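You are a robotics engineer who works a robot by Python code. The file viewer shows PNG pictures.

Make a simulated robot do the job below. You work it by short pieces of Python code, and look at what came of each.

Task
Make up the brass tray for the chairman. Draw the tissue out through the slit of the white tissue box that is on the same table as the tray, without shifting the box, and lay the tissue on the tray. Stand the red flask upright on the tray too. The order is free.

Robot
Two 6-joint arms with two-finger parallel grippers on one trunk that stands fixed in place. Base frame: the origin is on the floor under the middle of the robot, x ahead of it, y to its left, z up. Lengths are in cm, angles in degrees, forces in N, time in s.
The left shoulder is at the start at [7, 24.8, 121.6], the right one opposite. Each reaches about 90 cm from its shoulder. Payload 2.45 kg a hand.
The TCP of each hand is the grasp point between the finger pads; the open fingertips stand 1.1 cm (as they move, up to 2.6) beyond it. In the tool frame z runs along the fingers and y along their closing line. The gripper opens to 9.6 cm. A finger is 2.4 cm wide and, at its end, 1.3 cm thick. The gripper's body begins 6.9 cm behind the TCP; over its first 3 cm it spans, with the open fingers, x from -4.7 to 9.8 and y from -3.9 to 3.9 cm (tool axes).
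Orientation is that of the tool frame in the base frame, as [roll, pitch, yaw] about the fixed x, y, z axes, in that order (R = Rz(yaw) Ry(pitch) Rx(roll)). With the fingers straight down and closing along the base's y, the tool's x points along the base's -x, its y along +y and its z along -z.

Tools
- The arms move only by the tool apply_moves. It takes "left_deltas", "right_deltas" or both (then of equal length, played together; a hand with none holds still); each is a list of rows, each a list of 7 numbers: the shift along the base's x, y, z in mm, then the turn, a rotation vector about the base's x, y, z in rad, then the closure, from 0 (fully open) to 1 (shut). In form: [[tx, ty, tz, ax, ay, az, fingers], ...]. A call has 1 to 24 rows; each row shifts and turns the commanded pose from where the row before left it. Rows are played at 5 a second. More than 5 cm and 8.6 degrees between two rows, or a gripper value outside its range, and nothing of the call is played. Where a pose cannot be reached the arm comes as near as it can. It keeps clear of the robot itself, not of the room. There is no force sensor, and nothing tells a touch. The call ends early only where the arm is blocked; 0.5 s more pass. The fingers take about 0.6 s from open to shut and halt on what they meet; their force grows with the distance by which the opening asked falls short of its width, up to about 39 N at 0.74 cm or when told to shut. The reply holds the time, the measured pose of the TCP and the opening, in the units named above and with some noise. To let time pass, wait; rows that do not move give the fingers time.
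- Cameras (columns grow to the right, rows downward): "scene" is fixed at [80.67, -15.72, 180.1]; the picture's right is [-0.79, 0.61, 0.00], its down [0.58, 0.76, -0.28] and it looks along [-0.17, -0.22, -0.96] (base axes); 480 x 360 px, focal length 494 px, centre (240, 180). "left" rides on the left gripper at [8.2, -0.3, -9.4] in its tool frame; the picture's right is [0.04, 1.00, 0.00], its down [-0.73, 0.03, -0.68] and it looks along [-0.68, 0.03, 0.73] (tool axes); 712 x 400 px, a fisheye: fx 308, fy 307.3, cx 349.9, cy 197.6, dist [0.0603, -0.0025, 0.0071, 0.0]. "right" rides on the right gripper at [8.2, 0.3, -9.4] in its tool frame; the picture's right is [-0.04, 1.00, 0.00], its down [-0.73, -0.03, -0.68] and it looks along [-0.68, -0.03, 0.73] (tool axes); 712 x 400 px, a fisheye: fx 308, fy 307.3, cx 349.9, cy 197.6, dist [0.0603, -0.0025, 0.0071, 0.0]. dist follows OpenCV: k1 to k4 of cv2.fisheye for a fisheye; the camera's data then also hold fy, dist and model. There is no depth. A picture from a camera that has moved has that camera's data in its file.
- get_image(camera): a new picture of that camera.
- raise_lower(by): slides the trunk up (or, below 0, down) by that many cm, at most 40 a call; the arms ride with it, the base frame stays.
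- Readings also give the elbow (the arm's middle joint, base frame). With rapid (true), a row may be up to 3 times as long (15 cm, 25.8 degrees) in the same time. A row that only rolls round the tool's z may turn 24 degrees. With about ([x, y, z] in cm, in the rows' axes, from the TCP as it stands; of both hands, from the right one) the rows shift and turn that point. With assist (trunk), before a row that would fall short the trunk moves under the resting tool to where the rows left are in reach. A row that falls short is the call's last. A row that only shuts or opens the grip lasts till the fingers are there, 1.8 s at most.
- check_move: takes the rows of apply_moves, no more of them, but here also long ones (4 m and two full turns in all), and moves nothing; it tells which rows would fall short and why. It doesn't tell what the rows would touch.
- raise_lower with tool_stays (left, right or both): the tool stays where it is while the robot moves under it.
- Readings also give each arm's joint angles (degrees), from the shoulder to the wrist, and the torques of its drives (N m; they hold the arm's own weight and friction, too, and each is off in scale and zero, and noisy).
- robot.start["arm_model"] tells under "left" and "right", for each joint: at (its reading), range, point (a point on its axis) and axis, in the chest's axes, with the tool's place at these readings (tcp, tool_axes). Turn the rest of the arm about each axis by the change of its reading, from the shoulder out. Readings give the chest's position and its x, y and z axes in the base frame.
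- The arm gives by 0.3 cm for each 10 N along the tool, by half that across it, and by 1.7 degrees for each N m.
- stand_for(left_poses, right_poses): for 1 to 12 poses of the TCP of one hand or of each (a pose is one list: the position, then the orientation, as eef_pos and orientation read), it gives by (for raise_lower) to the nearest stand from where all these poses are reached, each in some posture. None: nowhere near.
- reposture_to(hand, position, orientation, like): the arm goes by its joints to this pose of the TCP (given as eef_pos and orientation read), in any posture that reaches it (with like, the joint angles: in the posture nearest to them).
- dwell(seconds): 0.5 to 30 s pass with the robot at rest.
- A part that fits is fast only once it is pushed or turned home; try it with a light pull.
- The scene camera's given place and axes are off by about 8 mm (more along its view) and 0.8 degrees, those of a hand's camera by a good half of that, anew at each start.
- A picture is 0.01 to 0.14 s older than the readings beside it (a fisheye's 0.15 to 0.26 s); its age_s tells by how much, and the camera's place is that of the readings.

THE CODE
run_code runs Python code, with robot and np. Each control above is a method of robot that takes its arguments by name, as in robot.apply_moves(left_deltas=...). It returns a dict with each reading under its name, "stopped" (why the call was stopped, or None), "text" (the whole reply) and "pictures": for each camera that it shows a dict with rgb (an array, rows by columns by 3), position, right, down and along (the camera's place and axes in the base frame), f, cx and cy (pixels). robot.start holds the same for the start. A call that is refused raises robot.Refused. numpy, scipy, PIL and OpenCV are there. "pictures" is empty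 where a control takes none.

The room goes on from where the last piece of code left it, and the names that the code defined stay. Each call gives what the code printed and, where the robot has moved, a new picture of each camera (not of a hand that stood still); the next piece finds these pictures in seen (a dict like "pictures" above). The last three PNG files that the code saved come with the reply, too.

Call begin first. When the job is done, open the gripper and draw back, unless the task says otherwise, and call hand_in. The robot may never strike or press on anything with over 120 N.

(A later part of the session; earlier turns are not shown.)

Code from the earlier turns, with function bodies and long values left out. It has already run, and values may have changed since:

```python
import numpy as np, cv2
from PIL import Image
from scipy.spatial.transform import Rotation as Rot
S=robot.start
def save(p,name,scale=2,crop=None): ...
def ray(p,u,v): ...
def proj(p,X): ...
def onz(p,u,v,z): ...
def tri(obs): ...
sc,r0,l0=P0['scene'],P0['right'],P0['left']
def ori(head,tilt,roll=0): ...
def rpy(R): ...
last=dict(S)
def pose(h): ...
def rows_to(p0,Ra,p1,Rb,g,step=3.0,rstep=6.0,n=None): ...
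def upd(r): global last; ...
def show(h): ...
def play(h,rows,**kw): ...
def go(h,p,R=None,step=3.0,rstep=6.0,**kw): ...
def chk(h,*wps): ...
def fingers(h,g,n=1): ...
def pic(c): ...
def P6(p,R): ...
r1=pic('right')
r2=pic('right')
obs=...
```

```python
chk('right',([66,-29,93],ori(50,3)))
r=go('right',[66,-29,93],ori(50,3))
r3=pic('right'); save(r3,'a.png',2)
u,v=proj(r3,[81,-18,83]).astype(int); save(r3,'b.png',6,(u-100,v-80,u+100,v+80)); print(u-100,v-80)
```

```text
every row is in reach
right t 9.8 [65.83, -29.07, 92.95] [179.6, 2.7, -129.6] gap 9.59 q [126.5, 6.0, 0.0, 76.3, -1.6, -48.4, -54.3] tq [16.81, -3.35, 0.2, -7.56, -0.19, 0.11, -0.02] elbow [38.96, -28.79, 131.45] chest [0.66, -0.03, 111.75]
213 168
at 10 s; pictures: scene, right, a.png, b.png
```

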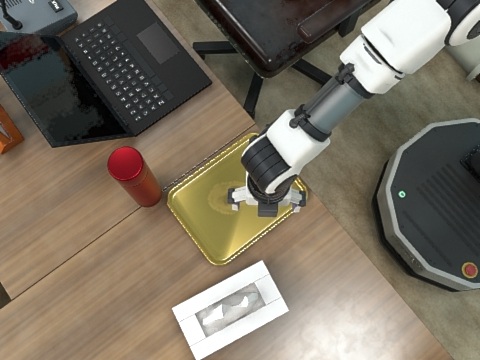

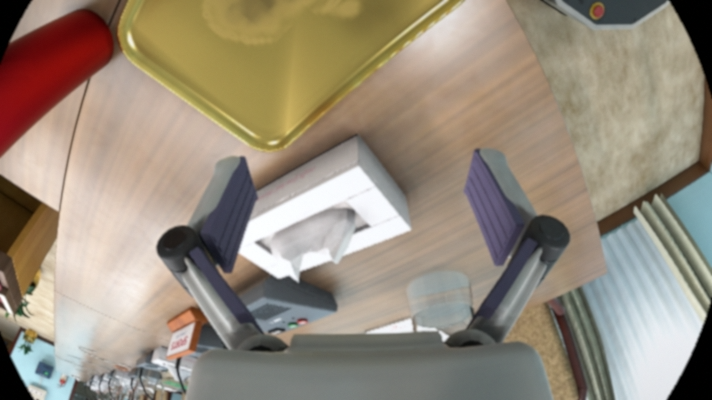

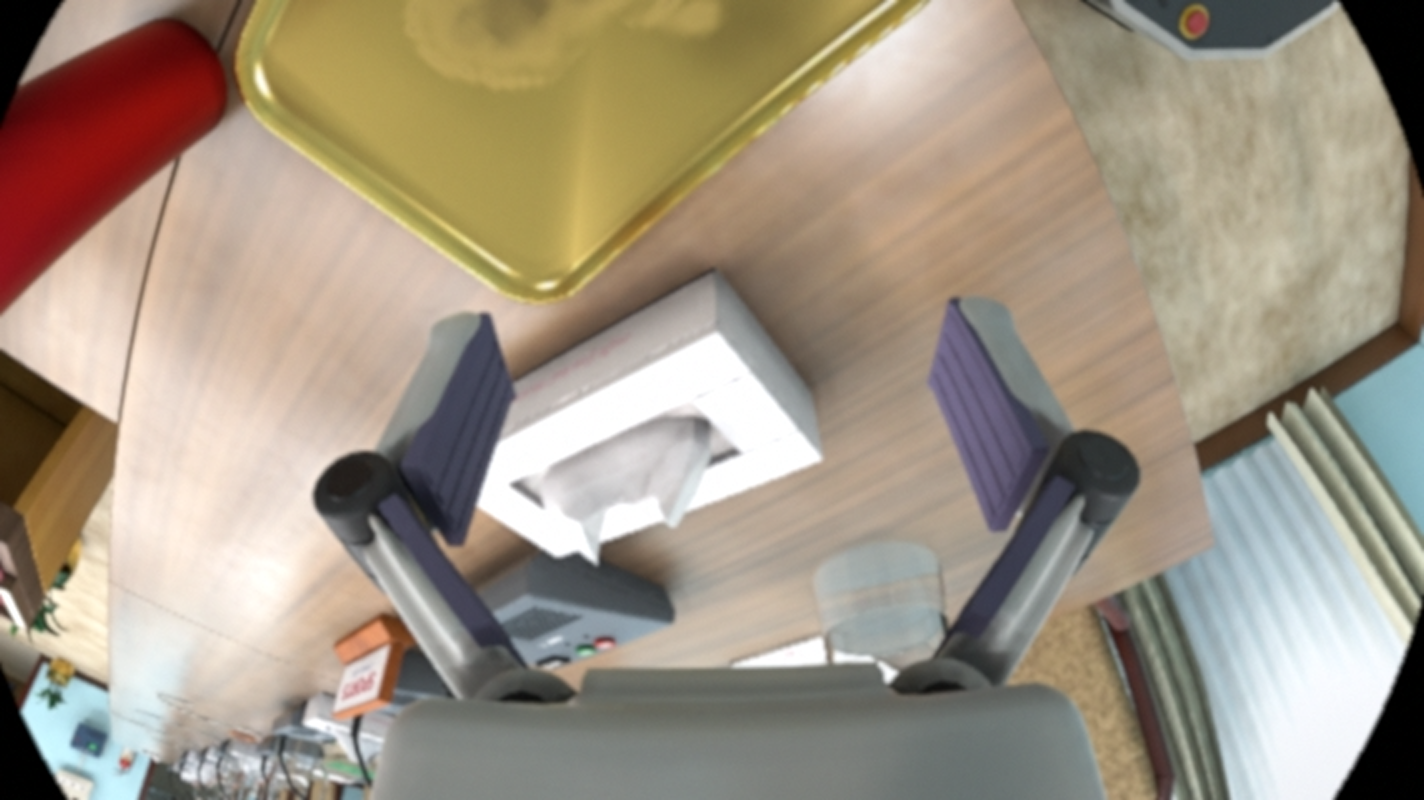

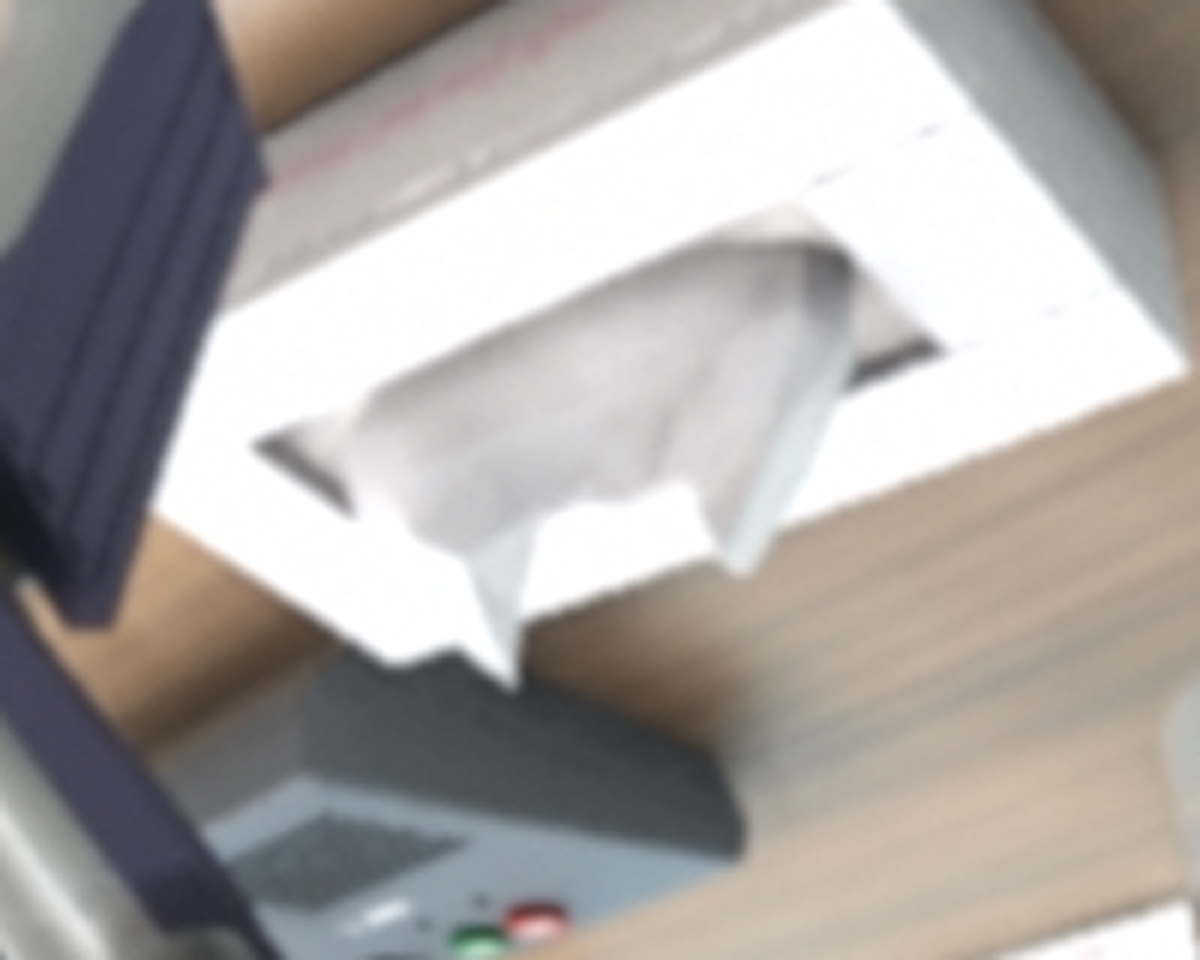

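```python
from scipy.optimize import least_squares
def c3(x,y): return (r3,213+x/6,168+y/6)
def c2(x,y): return (r2,290+x/7,85+y/7)
obs['nr'].append((r3,718/2,331/2)); obs['nl'].append((r3,822/2,458/2)); obs['fl'].append(c3(392,667))
obs['slit nr'].append(c3(797,200));obs['slit nl'].append(c3(947,353));obs['slit fr'].append(c3(250,445))
obs['nr bot']=[(r0,911/2,455/2),(r1,902/2,276/2),(r2,614/2,186/2),(r3,714/2,269/2)]
obs['peak far']=[c3(513,690),c2(547,1057),(r0,410+366/6,210+560/6)]
obs['peak near']=[c3(738,575),c2(495,840),(l0,247/6,60+543/6)]
obs['seam near']=[(sc,765/3,372/3),(r0,621/2,297/2),(r1,515/2,29/2),(r2,93/2,39/2)]
obs['seam far']=[(sc,35/3,898/3),(r1,631/2,588/2),(r3,117/2,423/2),(r2,524/2,589/2)]
obs['flask top']=[(r1,517/2,606/2),(sc,377/3,490/3),(r2,211/2,656/2)]
obs['laptop hinge']=[(sc,408/3,408/3),(r0,517/2,503/2),(r1,411/2,347/2),(r2,181/2,373/2)]
def corr(p,c):
    A=np.array([p['right'],p['down'],p['along']]).T
    q=dict(p); B=A@Rot.from_rotvec(np.radians(c[3:])).as_matrix()
    q['position']=p['position']+A@c[:3]; q['right'],q['down'],q['along']=B.T
    return q
def kind(p): return 0 if p is sc else (2 if p is l0 else 1)
names=list(obs)
def res(x):
    C=x[:18].reshape(3,6); X=x[18:].reshape(-1,3); out=[]
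    for i,n in enumerate(names):
        for p,u,v in obs[n]:
            out+=list((proj(corr(p,C[kind(p)]),X[i])-[u-.5,v-.5])/0.8)
    out+=list(C[0]/[.8,.8,1.2,.8,.8,.8])+list(C[1]/.45)+list(C[2]/.45)
    return np.array(out)
x0=np.r_[np.zeros(18),np.concatenate([tri(obs[n])[0] for n in names])]
sol=least_squares(res,x0,loss='soft_l1'); CC=sol.x[:18].reshape(3,6); XX=dict(zip(names,sol.x[18:].reshape(-1,3)))
print(CC); print(np.sqrt(np.mean(sol.fun**2)))
for n in names: print(n,XX[n],[round(float(np.linalg.norm(proj(corr(p,CC[kind(p)]),XX[n])-[u-.5,v-.5])),1) for p,u,v in obs[n]])
```

```text
[[-0.27  0.35 -0.68 -0.26 -0.49  0.29]
 [-0.84  0.11 -0.43 -0.24  0.02  0.07]
 [-0.04  0.23  0.69 -0.54  0.11  0.04]]
0.9631237432528355
nr [ 71.67 -22.57  81.11] [0.9, 1.9, 0.4, 0.4, 0.4, 0.6]
nl [ 73.52 -11.55  80.97] [0.9, 0.4, 0.3, 1.8, 0.5]
fr [ 91.29 -25.87  81.45] [0.4, 0.4, 0.6, 1.2, 1.4]
fl [ 92.97 -15.02  81.56] [0.2, 0.4, 1.4, 1.5, 0.6]
slit nr [ 75.51 -20.14  81.38] [0.4, 0.2, 0.3, 0.2]
slit nl [ 76.33 -15.21  81.34] [0.1, 0.8, 0.9, 0.8]
slit fr [ 88.29 -22.24  81.44] [0.4, 1.0, 0.8]
slit fl [ 89.16 -17.42  81.48] [0.5, 0.6, 0.4]
nr bot [ 71.72 -22.48  76.2 ] [1.6, 1.2, 1.6, 1.4]
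peak far [ 83.79 -18.45  86.68] [0.5, 2.0, 1.0]
peak near [ 78.5  -18.3   86.48] [0.2, 0.1, 0.2]
seam near [ 53.16 -48.03  75.92] [0.7, 0.3, 0.6, 0.5]
seam far [116.83 -47.77  76.67] [0.6, 2.1, 4.8, 0.4]
flask top [ 81.64 -49.34  97.6 ] [2.0, 0.6, 0.9]
laptop hinge [ 76.52 -61.82  76.95] [0.5, 1.5, 0.4, 0.7]
at 10 s; pictures: none, as the robot has not moved
```

```python
a=np.hstack([r3['rgb'][135:285,190:270],r3['rgb'][135:285,455:535]]); save(a,'a.png',7)
a=np.hstack([l0['rgb'][125:285,160:240],l0['rgb'][125:285,460:540]]); save(a,'b.png',7)
```

```text
at 10 s; pictures: a.png, b.png
```

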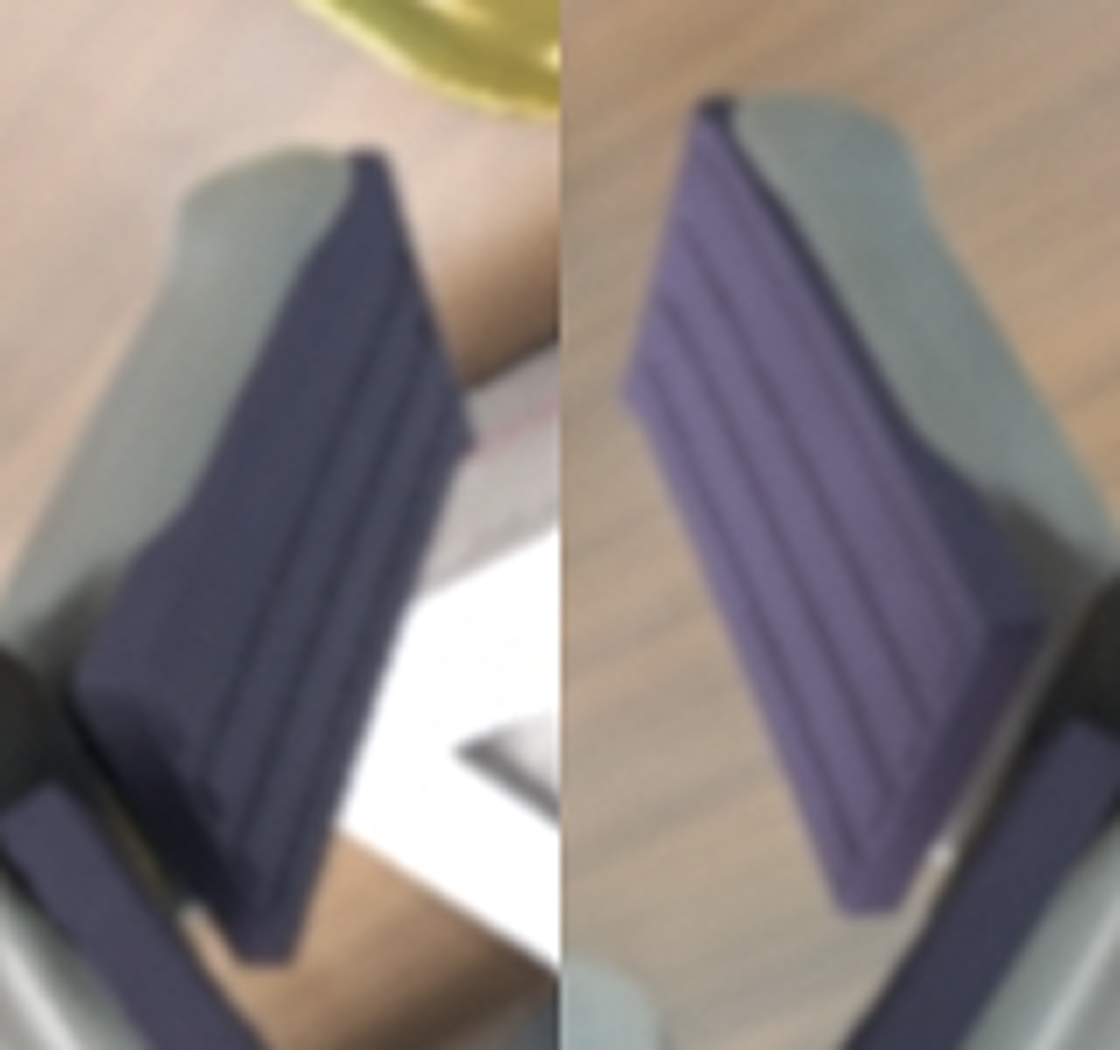

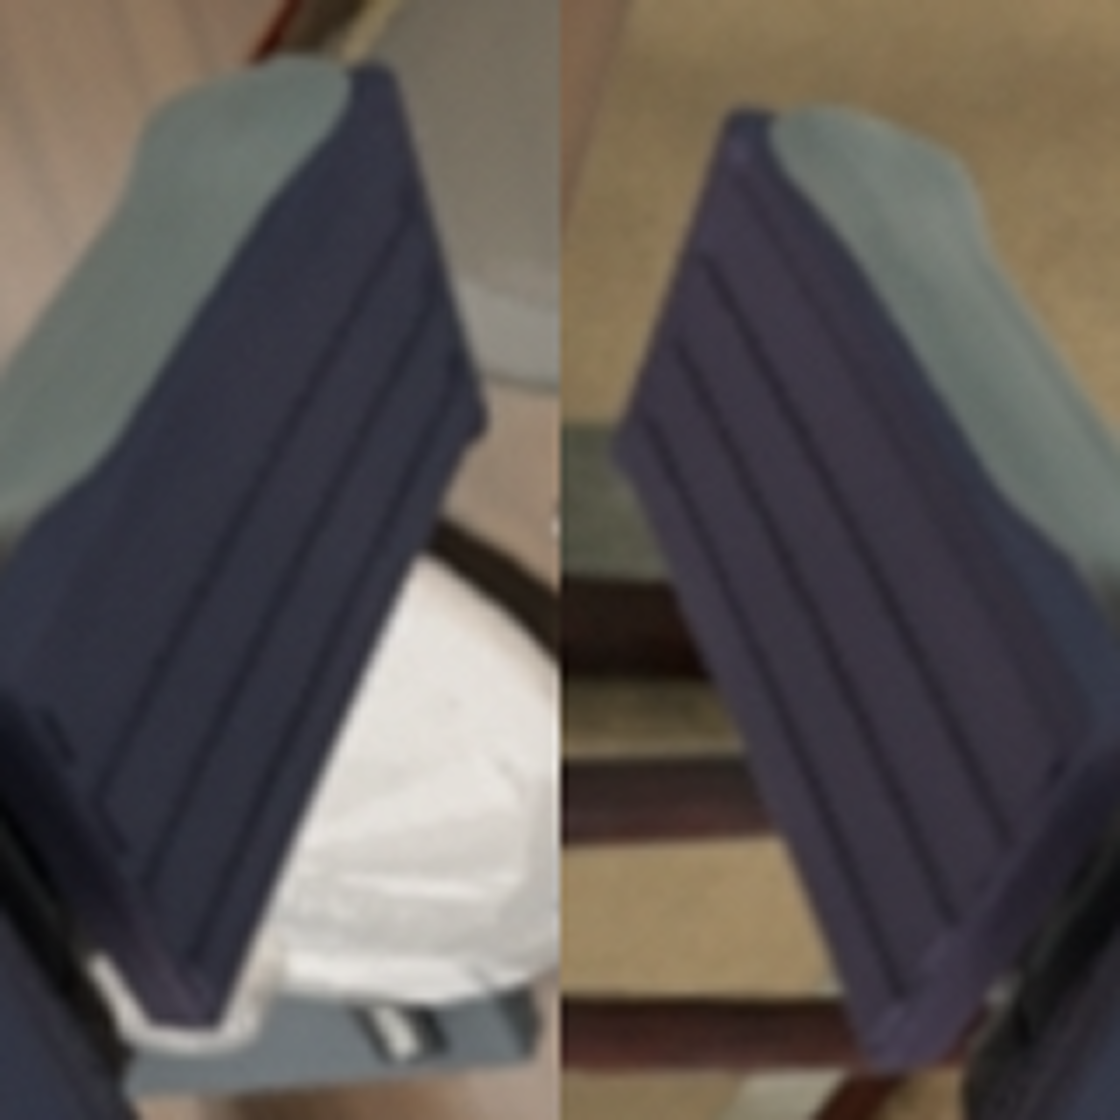

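```python
def toolcam(h,like):
    s=1 if h=='left' else -1
    q=dict(like); 
    Rm=Rot.from_euler('xyz',S[h+'_orientation'],degrees=True).as_matrix(); p=S['pictures'][h]
    q['position']=np.array([8.2,-0.3*s,-9.4]); 
    for k in('right','down','along'): q[k]=Rm.T@p[k]
    print(h,Rm.T@(p['position']-S[h+'_eef_pos']),q['right'],q['down'],q['along'])
    return q
TR=toolcam('right',r0);TL=toolcam('left',l0)
fr_=[(190+385/7,135+152/7),(190+475/7,135+440/7),(190+292/7,135+962/7),(455+(698-560)/7,135+102/7),(455+(620-560)/7,135+398/7),(455+(842-560)/7,135+915/7)]
fl_=[(160+392/7,125+66/7),(160+490/7,125+425/7),(160+220/7,125+1027/7),(460+(730-560)/7,125+115/7),(460+(612-560)/7,125+455/7),(460+(868-560)/7,125+1062/7)]
def res2(x):
    g=x[-5:]; out=list(res(x[:-5])); C=x[:18].reshape(3,6)
    pts=[[g[0],-g[4],g[1]],[-g[0],-g[4],g[1]],[-g[2],-g[4],g[3]],[g[0],g[4],g[1]],[-g[0],g[4],g[1]],[-g[2],g[4],g[3]]]
    for T,c,F in((TR,C[1],fr_),(TL,C[2],fl_)):
        for X,uv in zip(pts,F): out+=list((proj(corr(T,c),X)-np.array(uv)+.5)/0.8)
    out+=[(g[0]-1.1)/.2,(g[1]-1.1)/.1,(g[2]-1.2)/.2,(g[4]-4.8)/.05]
    return np.array(out)
sol=least_squares(res2,np.r_[sol.x[:len(x0)],1.1,1.1,1.2,-3,4.8],loss='soft_l1'); CC=sol.x[:18].reshape(3,6); XX=dict(zip(names,sol.x[18:-5].reshape(-1,3)))
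print(CC,sol.x[-5:]); print(np.sqrt(np.mean(sol.fun**2)),sol.fun[-28:])
for n in names: print(n,XX[n],[round(float(np.linalg.norm(proj(corr(p,CC[kind(p)]),XX[n])-[u-.5,v-.5])),1) for p,u,v in obs[n]])
```

```text
right [ 8.13  0.31 -9.56] [-0.04  1.   -0.  ] [-0.73 -0.03 -0.68] [-0.68 -0.03  0.73]
left [ 8.12 -0.24 -9.17] [ 0.04  1.   -0.  ] [-0.73  0.03 -0.68] [-0.68  0.03  0.74]
[[-0.16  0.85 -1.   -0.01 -0.36  0.58]
 [-0.29 -0.05 -0.54 -0.07 -0.53 -0.06]
 [ 0.01  0.2   1.49 -0.46 -0.27  0.39]] [ 1.25  1.08  0.96 -3.5   5.06]
1.0576997195334803 [ 0.02  0.04  0.52  0.25  0.51  0.05  0.48 -0.38  1.15 -0.   -0.67 -0.    0.14  0.42 -0.01 -0.66 -0.05  0.2  -0.32 -0.01 -0.6   0.31  0.57 -0.17
  0.76 -0.23 -1.2   5.29]
nr [ 71.56 -22.35  80.71] [1.1, 2.5, 0.5, 0.3, 0.7, 0.5]
nl [ 73.46 -11.25  80.59] [1.0, 0.7, 0.9, 2.4, 1.5]
fr [ 91.2  -25.78  81.03] [0.5, 0.1, 0.5, 1.0, 2.0]
fl [ 92.92 -14.89  81.24] [0.4, 0.8, 1.9, 2.0, 0.2]
slit nr [ 75.43 -19.89  81.01] [0.3, 0.3, 0.4, 0.6]
slit nl [ 76.26 -14.93  81.05] [0.1, 0.6, 1.1, 2.0]
slit fr [ 88.28 -22.09  81.12] [0.4, 1.1, 0.7]
slit fl [ 89.08 -17.23  81.18] [0.4, 0.7, 0.6]
nr bot [ 71.61 -22.29  75.71] [1.5, 1.5, 0.9, 1.3]
peak far [ 83.8  -18.18  86.32] [0.7, 1.3, 1.3]
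peak near [ 78.44 -18.    86.17] [0.7, 0.9, 0.1]
seam near [ 52.76 -47.85  75.95] [0.9, 0.2, 0.4, 0.4]
seam far [116.67 -47.86  76.51] [0.5, 2.6, 2.9, 0.3]
flask top [ 81.44 -49.12  97.66] [2.9, 0.7, 0.9]
laptop hinge [ 76.15 -61.76  76.99] [0.6, 1.3, 0.4, 0.5]
at 10 s; pictures: none, as the robot has not moved
```

```python
def cr(p): return corr(p,CC[1])
def cl(p): return corr(p,CC[2])
def cs(p): return corr(p,CC[0])
for t in (24,27,30,33):
    print(t); chk('right',([72,-17,97],ori(-10,15)),([80.3,-18.15,93],ori(-10,t)),([80.3,-18.15,84.7],ori(-10,t)),([80.3,-18.15,98],ori(-10,t)))
chk('left',([60,20,105],ori(-20,0)),([64,1,92],ori(-48,10)))
```

```text
24
every row is in reach
27
every row is in reach
30
every row is in reach
33
every row is in reach
left hand would fall short: row 2 (row 2: the arm would meet the robot's body; short by 13.0 cm and 17.0 degrees; the last pose is in reach with the trunk moved by 20.0 cm; with assist the robot looks for a place from which the rows are in reach)
at 10 s; pictures: scene
```

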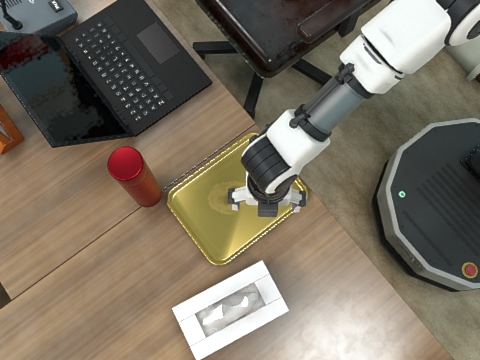

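```python
for t in (15,18,21):
    print(t); chk('right',([72,-17,97],ori(-10,15)),([80.3,-18.15,93],ori(-10,t)),([80.3,-18.15,84.7],ori(-10,t)),([80.3,-18.15,98],ori(-10,t)))
for p,hd,t in (([64,12,94],-55,5),([64,8,94],-55,15),([64,4,94],-50,25),([66,2,92],-50,30)):
    print(p); chk('left',([60,20,105],ori(-20,0)),(p,ori(hd,t)))
```

```text
15
every row is in reach
18
every row is in reach
21
every row is in reach
[64, 12, 94]
every row is in reach
[64, 8, 94]
every row is in reach
[64, 4, 94]
left hand would fall short: row 2 (row 2: the arm would meet the robot's body; short by 6.9 cm and 14.0 degrees; the last pose is in reach with the trunk moved by 10.0 cm; with assist the robot looks for a place from which the rows are in reach)
[66, 2, 92]
left hand would fall short: row 2 (row 2: the arm would meet the robot's body; short by 7.8 cm and 14.0 degrees; the last pose is in reach with the trunk moved by 10.0 cm; with assist the robot looks for a place from which the rows are in reach)
at 10 s; pictures: scene
```

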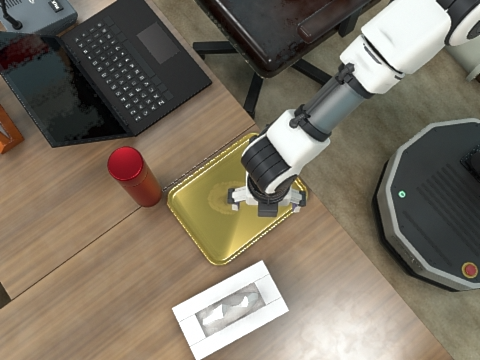

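```python
go('left',[60,20,105],ori(-20,0)); go('left',[62,9,93],ori(-52,8))
go('right',[68,-18,97],ori(-10,12))
Rg=ori(-10,27)
go('right',[77,-17.6,92],Rg)
r4=pic('right'); l1=pic('left')
def mark(p,pts,name,scale=2,crop=None):
    im=p['rgb']; ox,oy=(crop[0],crop[1]) if crop else (0,0)
    if crop: im=im[crop[1]:crop[3],crop[0]:crop[2]]
    im=cv2.resize(np.ascontiguousarray(im),None,fx=scale,fy=scale,interpolation=cv2.INTER_CUBIC)
    for X in pts:
        u,v=(proj(p,X)+.5-[ox,oy])*scale
        cv2.drawMarker(im,(int(u),int(v)),(0,200,0),cv2.MARKER_CROSS,12,1)
    Image.fromarray(im).save(name)
bp=[XX[n] for n in names[:11]]
mark(cr(r4),bp,'a.png',4,(220,0,500,260)); mark(cl(l1),bp,'b.png',4,(220,100,500,320))
```

```text
left t 11.8 [59.92, 20.25, 105.33] [179.8, -0.2, 159.9] gap 9.61 q [144.1, -6.3, 0.0, 86.3, 5.7, -57.6, -19.5] tq [21.96, 2.03, 0.25, -5.77, 0.06, 0.08, -0.04] elbow [31.52, 20.59, 140.37] chest [0.61, -0.02, 111.75]
left t 14.2 [61.76, 9.82, 93.93] [-179.7, 7.4, 130.8] gap 9.61 q [133.4, -17.7, 0.0, 87.2, 25.6, -41.4, -54.3] tq [22.41, 5.55, 0.05, -5.39, 0.2, 0.34, -0.05] elbow [35.26, 13.44, 134.35] chest [0.62, -0.06, 111.75]
right t 16.8 [68.1, -17.84, 97.15] [-179.8, 12.2, 169.8] gap 9.59 q [131.6, -9.8, 0.0, 78.9, 3.7, -40.5, 15.5] tq [15.7, 2.91, 0.18, -8.4, -0.12, 0.18, -0.05] elbow [36.62, -18.37, 134.15] chest [0.62, 0.01, 111.75]
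right t 18.3 [76.87, -17.63, 91.99] [-179.8, 27.0, 170.7] gap 9.59 q [119.5, -9.7, 0.0, 67.1, -9.0, -26.4, 26.1] tq [17.46, 1.24, 0.11, -8.38, -0.39, 0.47, -0.01] elbow [40.62, -18.53, 127.16] chest [0.51, -0.07, 111.81]
at 18 s; pictures: scene, right, left, a.png, b.png
```

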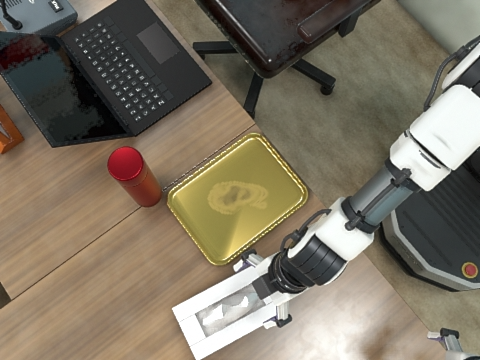

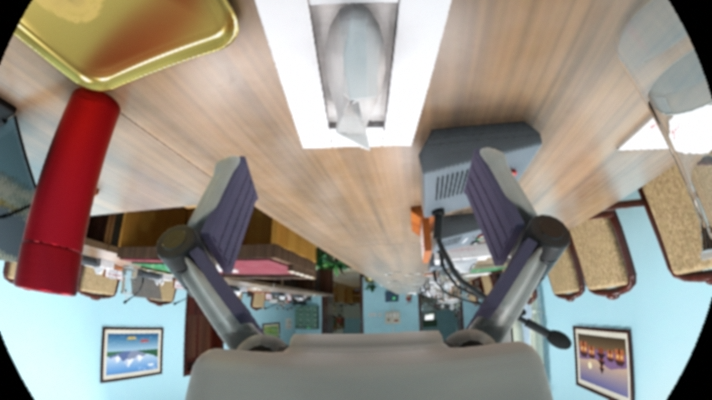

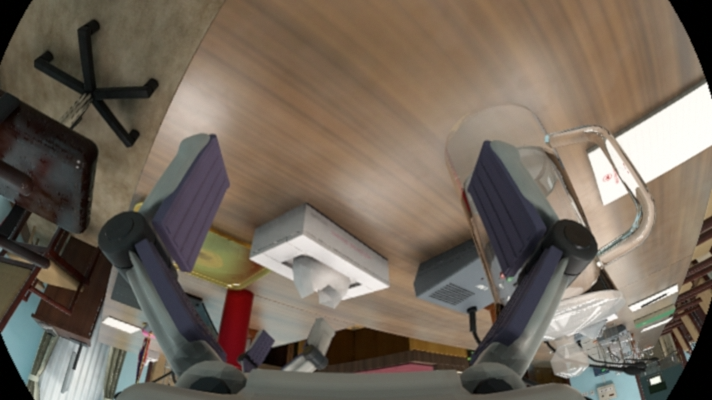

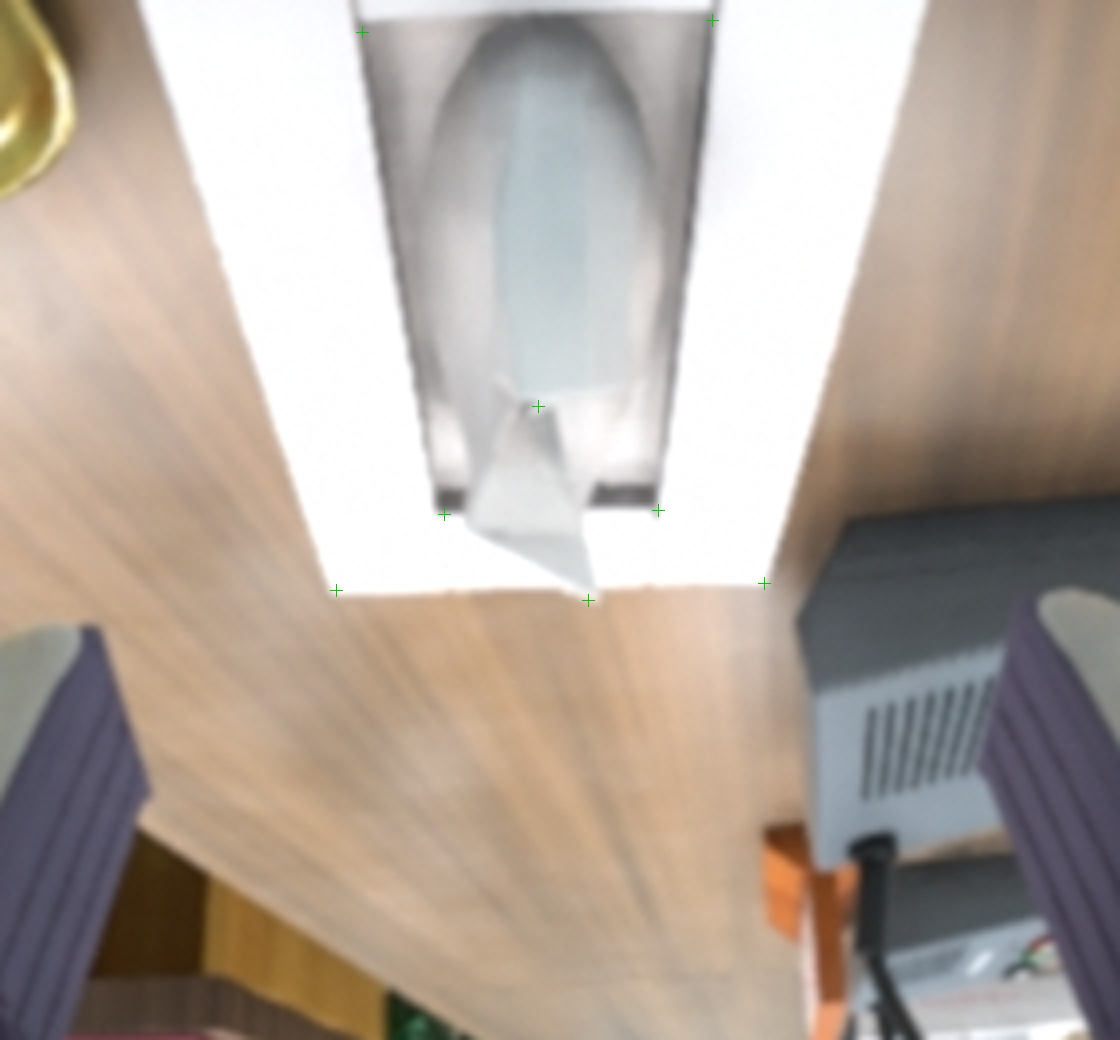

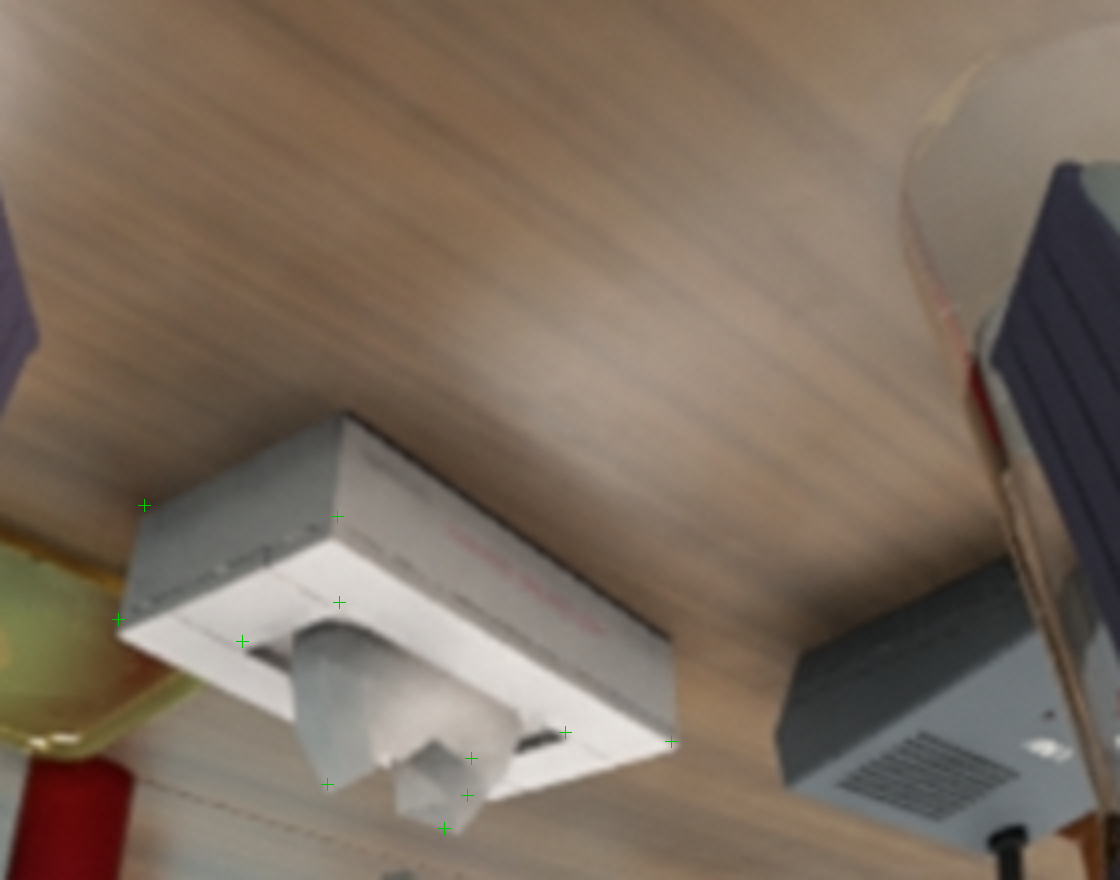

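```python
def c4(x,y): return (r4,220+x/4,y/4)
def cL(x,y): return (l1,220+x/4,100+y/4)
obs['fr']+= [c4(330,597)]; obs['fl']+=[c4(768,585),cL(680,748)]
obs['slit nr']+=[c4(360,22),cL(245,652)];obs['slit nl']+=[c4(716,10)];obs['slit fr']+=[c4(437,513)];obs['slit fl']+=[c4(658,508),cL(570,738)]
obs['nr']+=[cL(117,637)];obs['nl']+=[cL(333,540)];obs['nr bot']+=[cL(143,512)]
obs['peak far']+=[c4(598,598)]
obs['nl bot']=[(l0,595/6,60+125/6),(r2,823/2,183/2),cL(347,412)]
obs['fl bot']=[(l0,768/6,60+735/6),cL(672,640)]
def kind(p): return 0 if p is sc else (2 if (p is l0 or p is l1) else 1)
names=list(obs)
def res3(x):
    X=dict(zip(names,x[18:-5].reshape(-1,3)))
    top=np.array([X[n][2] for n in names[:8]]); bot=np.array([X[n][2] for n in('nr bot','nl bot','fl bot','seam near','seam far')])
    return np.r_[res2(x),(top-top.mean())/.08,(bot-bot.mean())/.15]
x0=np.r_[CC.ravel(),np.concatenate([XX.get(n,tri(obs[n])[0]) for n in names]),sol.x[-5:]]
sol=least_squares(res3,x0,loss='soft_l1'); CC=sol.x[:18].reshape(3,6); XX=dict(zip(names,sol.x[18:-5].reshape(-1,3)))
print(CC,sol.x[-5:]); print(np.sqrt(np.mean(sol.fun**2)))
for n in names: print(n,XX[n],[round(float(np.linalg.norm(proj(corr(p,CC[kind(p)]),XX[n])-[u-.5,v-.5])),1) for p,u,v in obs[n]])
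ctr=np.mean([XX[n] for n in names[4:8]],0); ax=(XX['slit fr']+XX['slit fl']-XX['slit nr']-XX['slit nl'])/2;print(ctr,ax,np.degrees(np.arctan2(ax[1],ax[0])))
```

```text
[[-0.12  0.54 -0.95 -0.2  -0.43  0.4 ]
 [-0.3  -0.06 -0.34 -0.14 -0.47 -0.02]
 [ 0.05  0.26  1.68 -0.13 -0.47  0.24]] [ 1.23  1.05  0.97 -3.44  4.98]
1.094637680736421
nr [ 71.51 -22.37  80.96] [0.9, 3.0, 0.6, 0.8, 1.9, 1.2, 1.8]
nl [ 73.37 -11.36  81.04] [0.4, 2.4, 2.3, 1.4, 3.3, 1.5]
fr [ 91.21 -25.81  81.13] [1.0, 0.2, 1.1, 1.3, 1.4, 1.4]
fl [ 93.02 -14.81  81.17] [0.1, 2.0, 2.0, 1.9, 0.6, 1.2, 0.7]
slit nr [ 75.4  -19.87  81.09] [0.1, 0.4, 0.8, 0.9, 0.6, 1.1]
slit nl [ 76.22 -14.9   81.09] [0.3, 0.9, 1.4, 2.1, 0.4]
slit fr [ 88.26 -22.13  81.13] [0.1, 1.6, 1.3, 1.0]
slit fl [ 89.14 -17.22  81.13] [0.4, 1.0, 0.9, 0.3, 0.4]
nr bot [ 71.57 -22.26  75.91] [1.1, 1.1, 0.8, 1.8, 0.6]
peak far [ 83.88 -18.07  86.28] [0.2, 1.5, 1.8, 0.7]
peak near [ 78.42 -17.99  86.2 ] [1.0, 1.1, 0.0]
seam near [ 52.94 -47.78  75.9 ] [0.7, 0.5, 0.5, 0.3]
seam far [116.98 -47.89  76.12] [0.4, 1.7, 3.7, 1.3]
flask top [ 81.56 -49.12  97.54] [2.9, 0.8, 0.8]
laptop hinge [ 76.32 -61.73  76.86] [0.5, 1.4, 0.3, 0.6]
nl bot [ 73.37 -11.44  76.18] [0.4, 0.2, 0.3]
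fl bot [ 93.02 -14.88  76.07] [0.7, 0.6]
[ 82.26 -18.53  81.11] [12.89 -2.29  0.04] -10.081419202937525
at 18 s; pictures: none, as the robot has not moved
```

```python
go('right',[80.3,-18.18,88.5],Rg,step=1.5)
fingers('right',0.35)
go('right',[81.2,-18.35,85.2],Rg,step=1.0)
r5=pic('right'); l2=pic('left')
bp=[XX[n] for n in names[:11]]
mark(cr(r5),bp,'a.png',3,(170,0,550,330)); mark(cl(l2),bp,'b.png',6,(235,190,405,350))
```

```text
right t 19.7 [80.32, -18.15, 88.59] [179.7, 27.1, 169.9] gap 9.59 q [110.1, -8.1, 0.0, 52.9, -10.1, -31.3, 25.8] tq [18.4, 0.08, 0.33, -9.29, -0.42, 0.49, 0.0] elbow [42.76, -19.49, 121.68] chest [0.54, -0.07, 111.81]
right t 21.0 [80.3, -18.18, 88.6] [179.7, 26.9, 169.9] gap 6.21 q [110.2, -8.1, 0.0, 53.1, -10.0, -31.3, 25.7] tq [18.8, 0.18, 0.21, -8.84, -0.27, 0.4, -0.03] elbow [42.76, -19.49, 121.68] chest [0.6, -0.05, 111.87]
right t 22.2 [81.26, -18.4, 85.12] [180.0, 27.3, 169.5] gap 6.21 q [104.6, -7.8, 0.0, 47.3, -12.4, -31.5, 27.5] tq [18.63, -0.03, 0.21, -9.01, -0.46, 0.42, -0.03] elbow [43.93, -19.79, 118.14] chest [0.61, -0.05, 111.87]
at 22 s; pictures: scene, right, a.png, b.png
```

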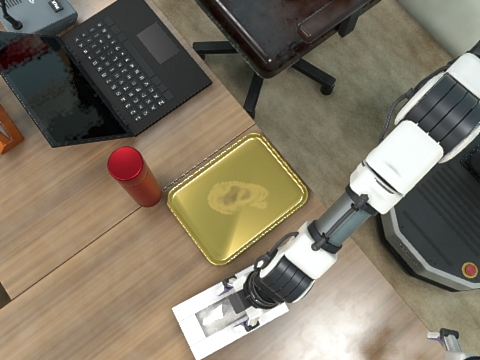

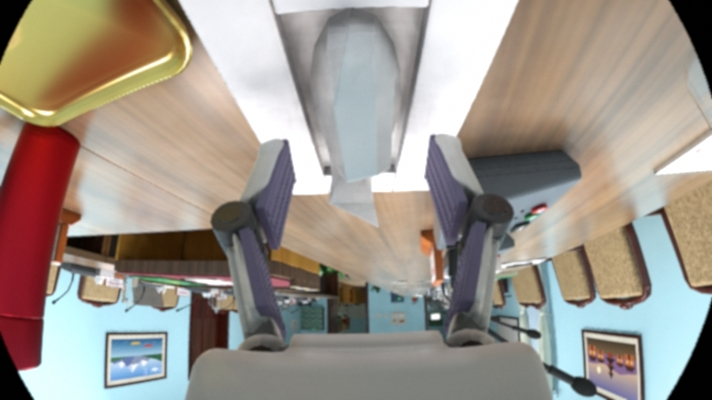

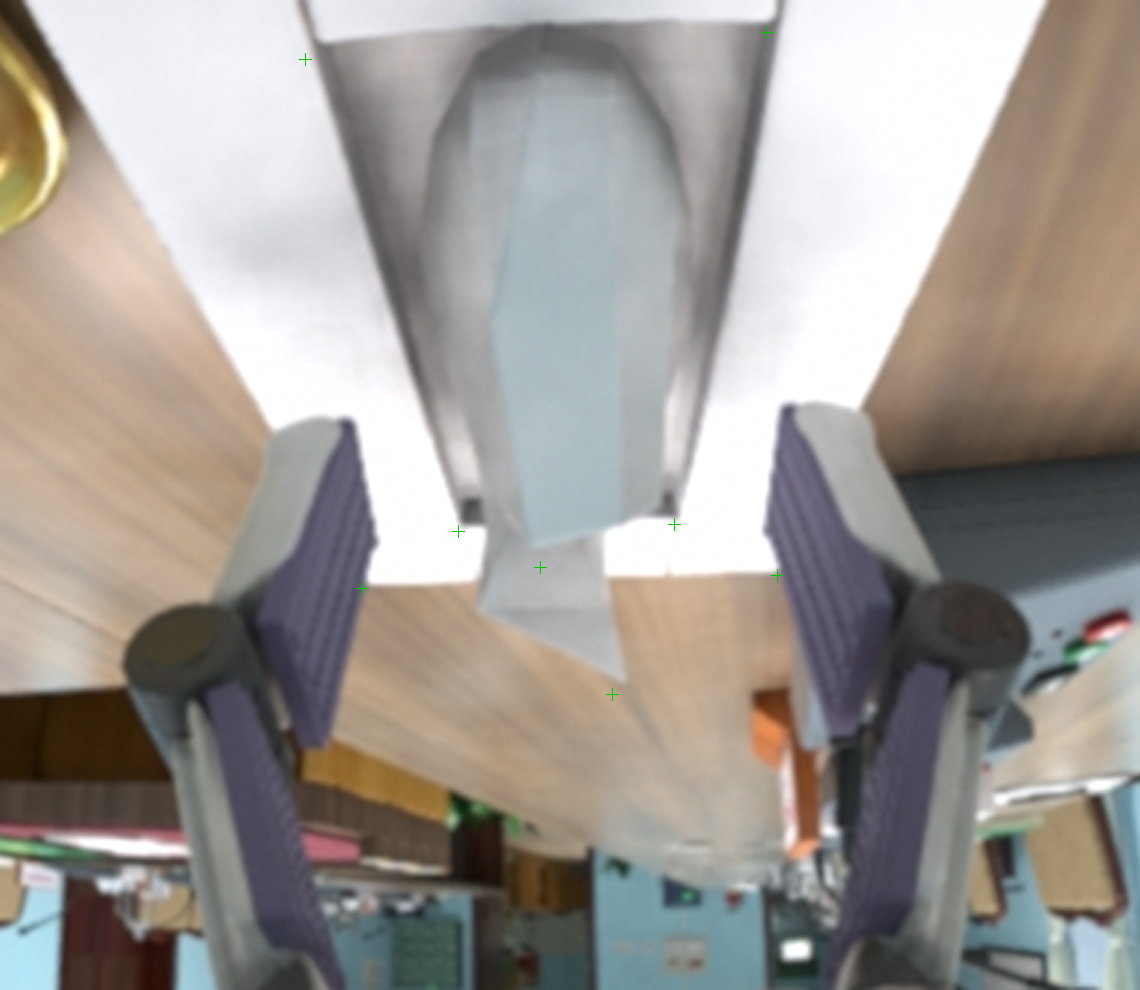

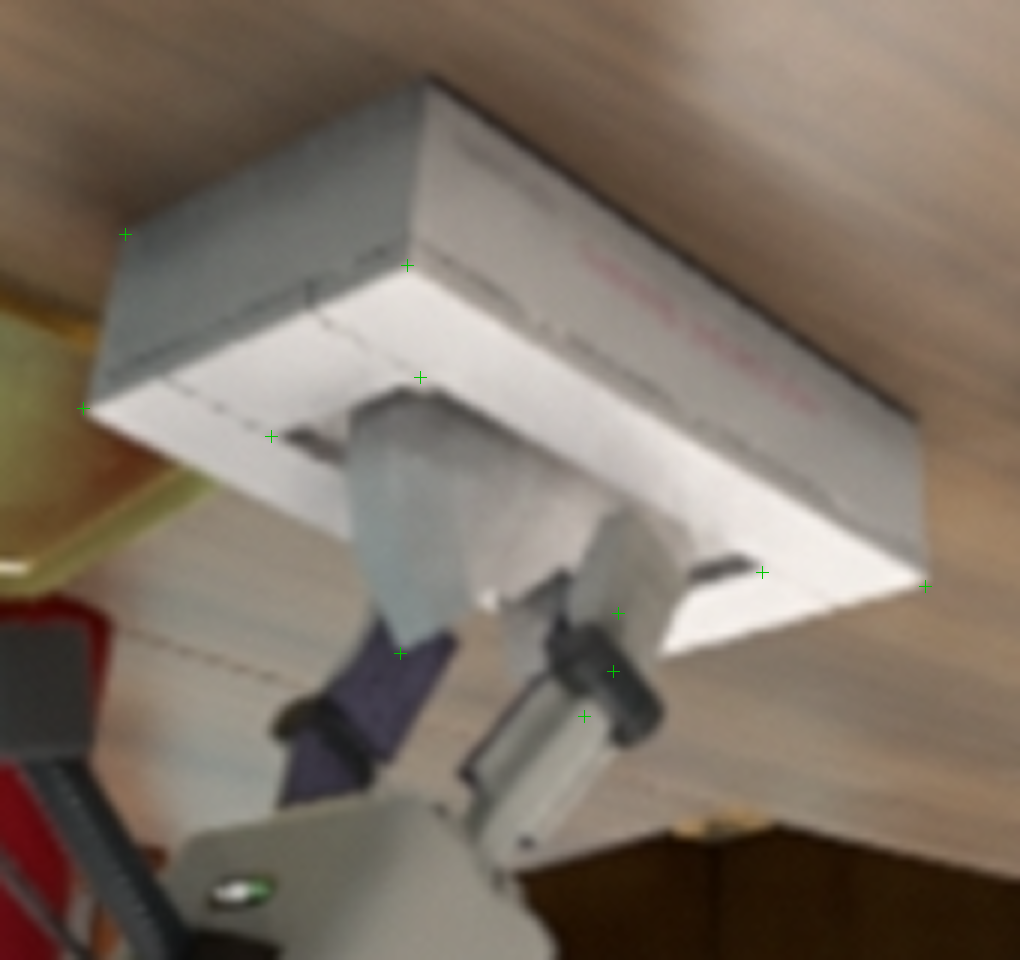

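```python
go('right',[81.2,-18.35,84.6],Rg,step=0.5)
for w in (4.8,4.3,3.9,3.5,3.1,2.7,2.3,1.9,1.5,1.1,0.7,0.3):
    fingers('right',1-w/9.6)
    if last['right_finger_gap']>w+0.25: break
r6=pic('right'); l3=pic('left')
mark(cr(r6),bp,'a.png',3,(170,0,550,330)); mark(cl(l3),bp,'b.png',6,(235,190,405,350))
```

```text
right t 23.0 [81.25, -18.15, 84.53] [180.0, 27.1, 170.1] gap 6.21 q [103.9, -7.8, 0.0, 47.0, -12.2, -31.2, 27.0] tq [19.31, 0.39, 0.14, -8.69, -0.4, 0.48, 0.0] elbow [43.84, -19.72, 117.86] chest [0.61, -0.05, 111.87]
right t 23.6 [81.29, -18.19, 84.51] [180.0, 27.1, 170.1] gap 4.8 q [103.8, -7.7, 0.0, 46.7, -12.1, -31.4, 26.8] tq [19.33, 0.69, 0.18, -8.66, -0.37, 0.47, -0.03] elbow [43.77, -19.86, 117.59] chest [0.61, -0.06, 111.87]
right t 24.2 [81.14, -18.15, 84.61] [180.0, 27.1, 170.0] gap 4.28 q [104.0, -7.8, 0.0, 46.9, -12.0, -31.4, 26.8] tq [18.81, -0.29, 0.22, -9.16, -0.31, 0.38, -0.04] elbow [43.65, -19.68, 117.88] chest [0.6, -0.05, 111.87]
right t 24.8 [81.18, -18.18, 84.57] [-179.9, 26.8, 170.0] gap 3.87 q [103.8, -7.7, 0.0, 46.6, -11.9, -31.6, 26.6] tq [19.08, 0.74, 0.21, -8.7, -0.36, 0.47, -0.01] elbow [43.83, -19.86, 117.57] chest [0.61, -0.06, 111.87]
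right t 25.4 [81.13, -18.17, 84.58] [-179.9, 26.7, 170.0] gap 3.49 q [103.9, -7.7, 0.0, 46.7, -11.9, -31.7, 26.6] tq [18.39, -0.46, 0.26, -8.78, -0.16, 0.37, -0.06] elbow [43.83, -19.86, 117.57] chest [0.59, -0.06, 111.87]
right t 26.2 [81.23, -18.25, 84.62] [179.9, 26.7, 170.1] gap 3.03 q [103.7, -7.7, 0.0, 46.4, -11.7, -31.9, 26.4] tq [18.64, 0.77, 0.1, -8.93, -0.3, 0.39, -0.04] elbow [44.02, -19.88, 117.61] chest [0.6, -0.05, 111.87]
right t 26.8 [81.25, -18.07, 84.52] [179.9, 26.7, 170.1] gap 2.66 q [103.6, -7.8, 0.0, 46.1, -11.7, -32.2, 26.4] tq [18.43, 1.14, 0.22, -9.03, -0.21, 0.37, -0.07] elbow [43.75, -19.81, 117.34] chest [0.59, -0.05, 111.87]
right t 27.5 [81.26, -18.12, 84.53] [-179.6, 26.9, 170.2] gap 2.3 q [103.7, -7.8, 0.0, 46.5, -12.4, -31.6, 27.0] tq [18.6, -0.6, 0.12, -8.43, -0.31, 0.36, -0.01] elbow [43.94, -19.76, 117.48] chest [0.6, -0.06, 111.87]
right t 28.0 [81.22, -18.09, 84.53] [-179.6, 26.9, 170.2] gap 1.98 q [103.8, -7.8, 0.0, 46.6, -12.4, -31.6, 27.0] tq [18.42, 1.05, 0.16, -8.83, -0.26, 0.36, -0.07] elbow [43.84, -19.56, 117.83] chest [0.59, -0.05, 111.87]
right t 28.6 [81.23, -18.17, 84.51] [-179.7, 26.8, 170.2] gap 1.66 q [103.6, -7.8, 0.0, 46.3, -12.2, -31.9, 26.8] tq [18.56, 0.76, 0.14, -8.76, -0.33, 0.41, -0.05] elbow [43.95, -19.78, 117.61] chest [0.6, -0.05, 111.87]
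right t 29.2 [81.18, -18.22, 84.6] [-179.8, 26.7, 170.2] gap 1.53 q [103.8, -7.8, 0.0, 46.4, -12.1, -32.0, 26.7] tq [18.97, -0.27, 0.09, -9.06, -0.39, 0.39, -0.05] elbow [43.82, -19.68, 117.86] chest [0.6, -0.05, 111.87]
at 29 s; pictures: scene, right, a.png, b.png
```

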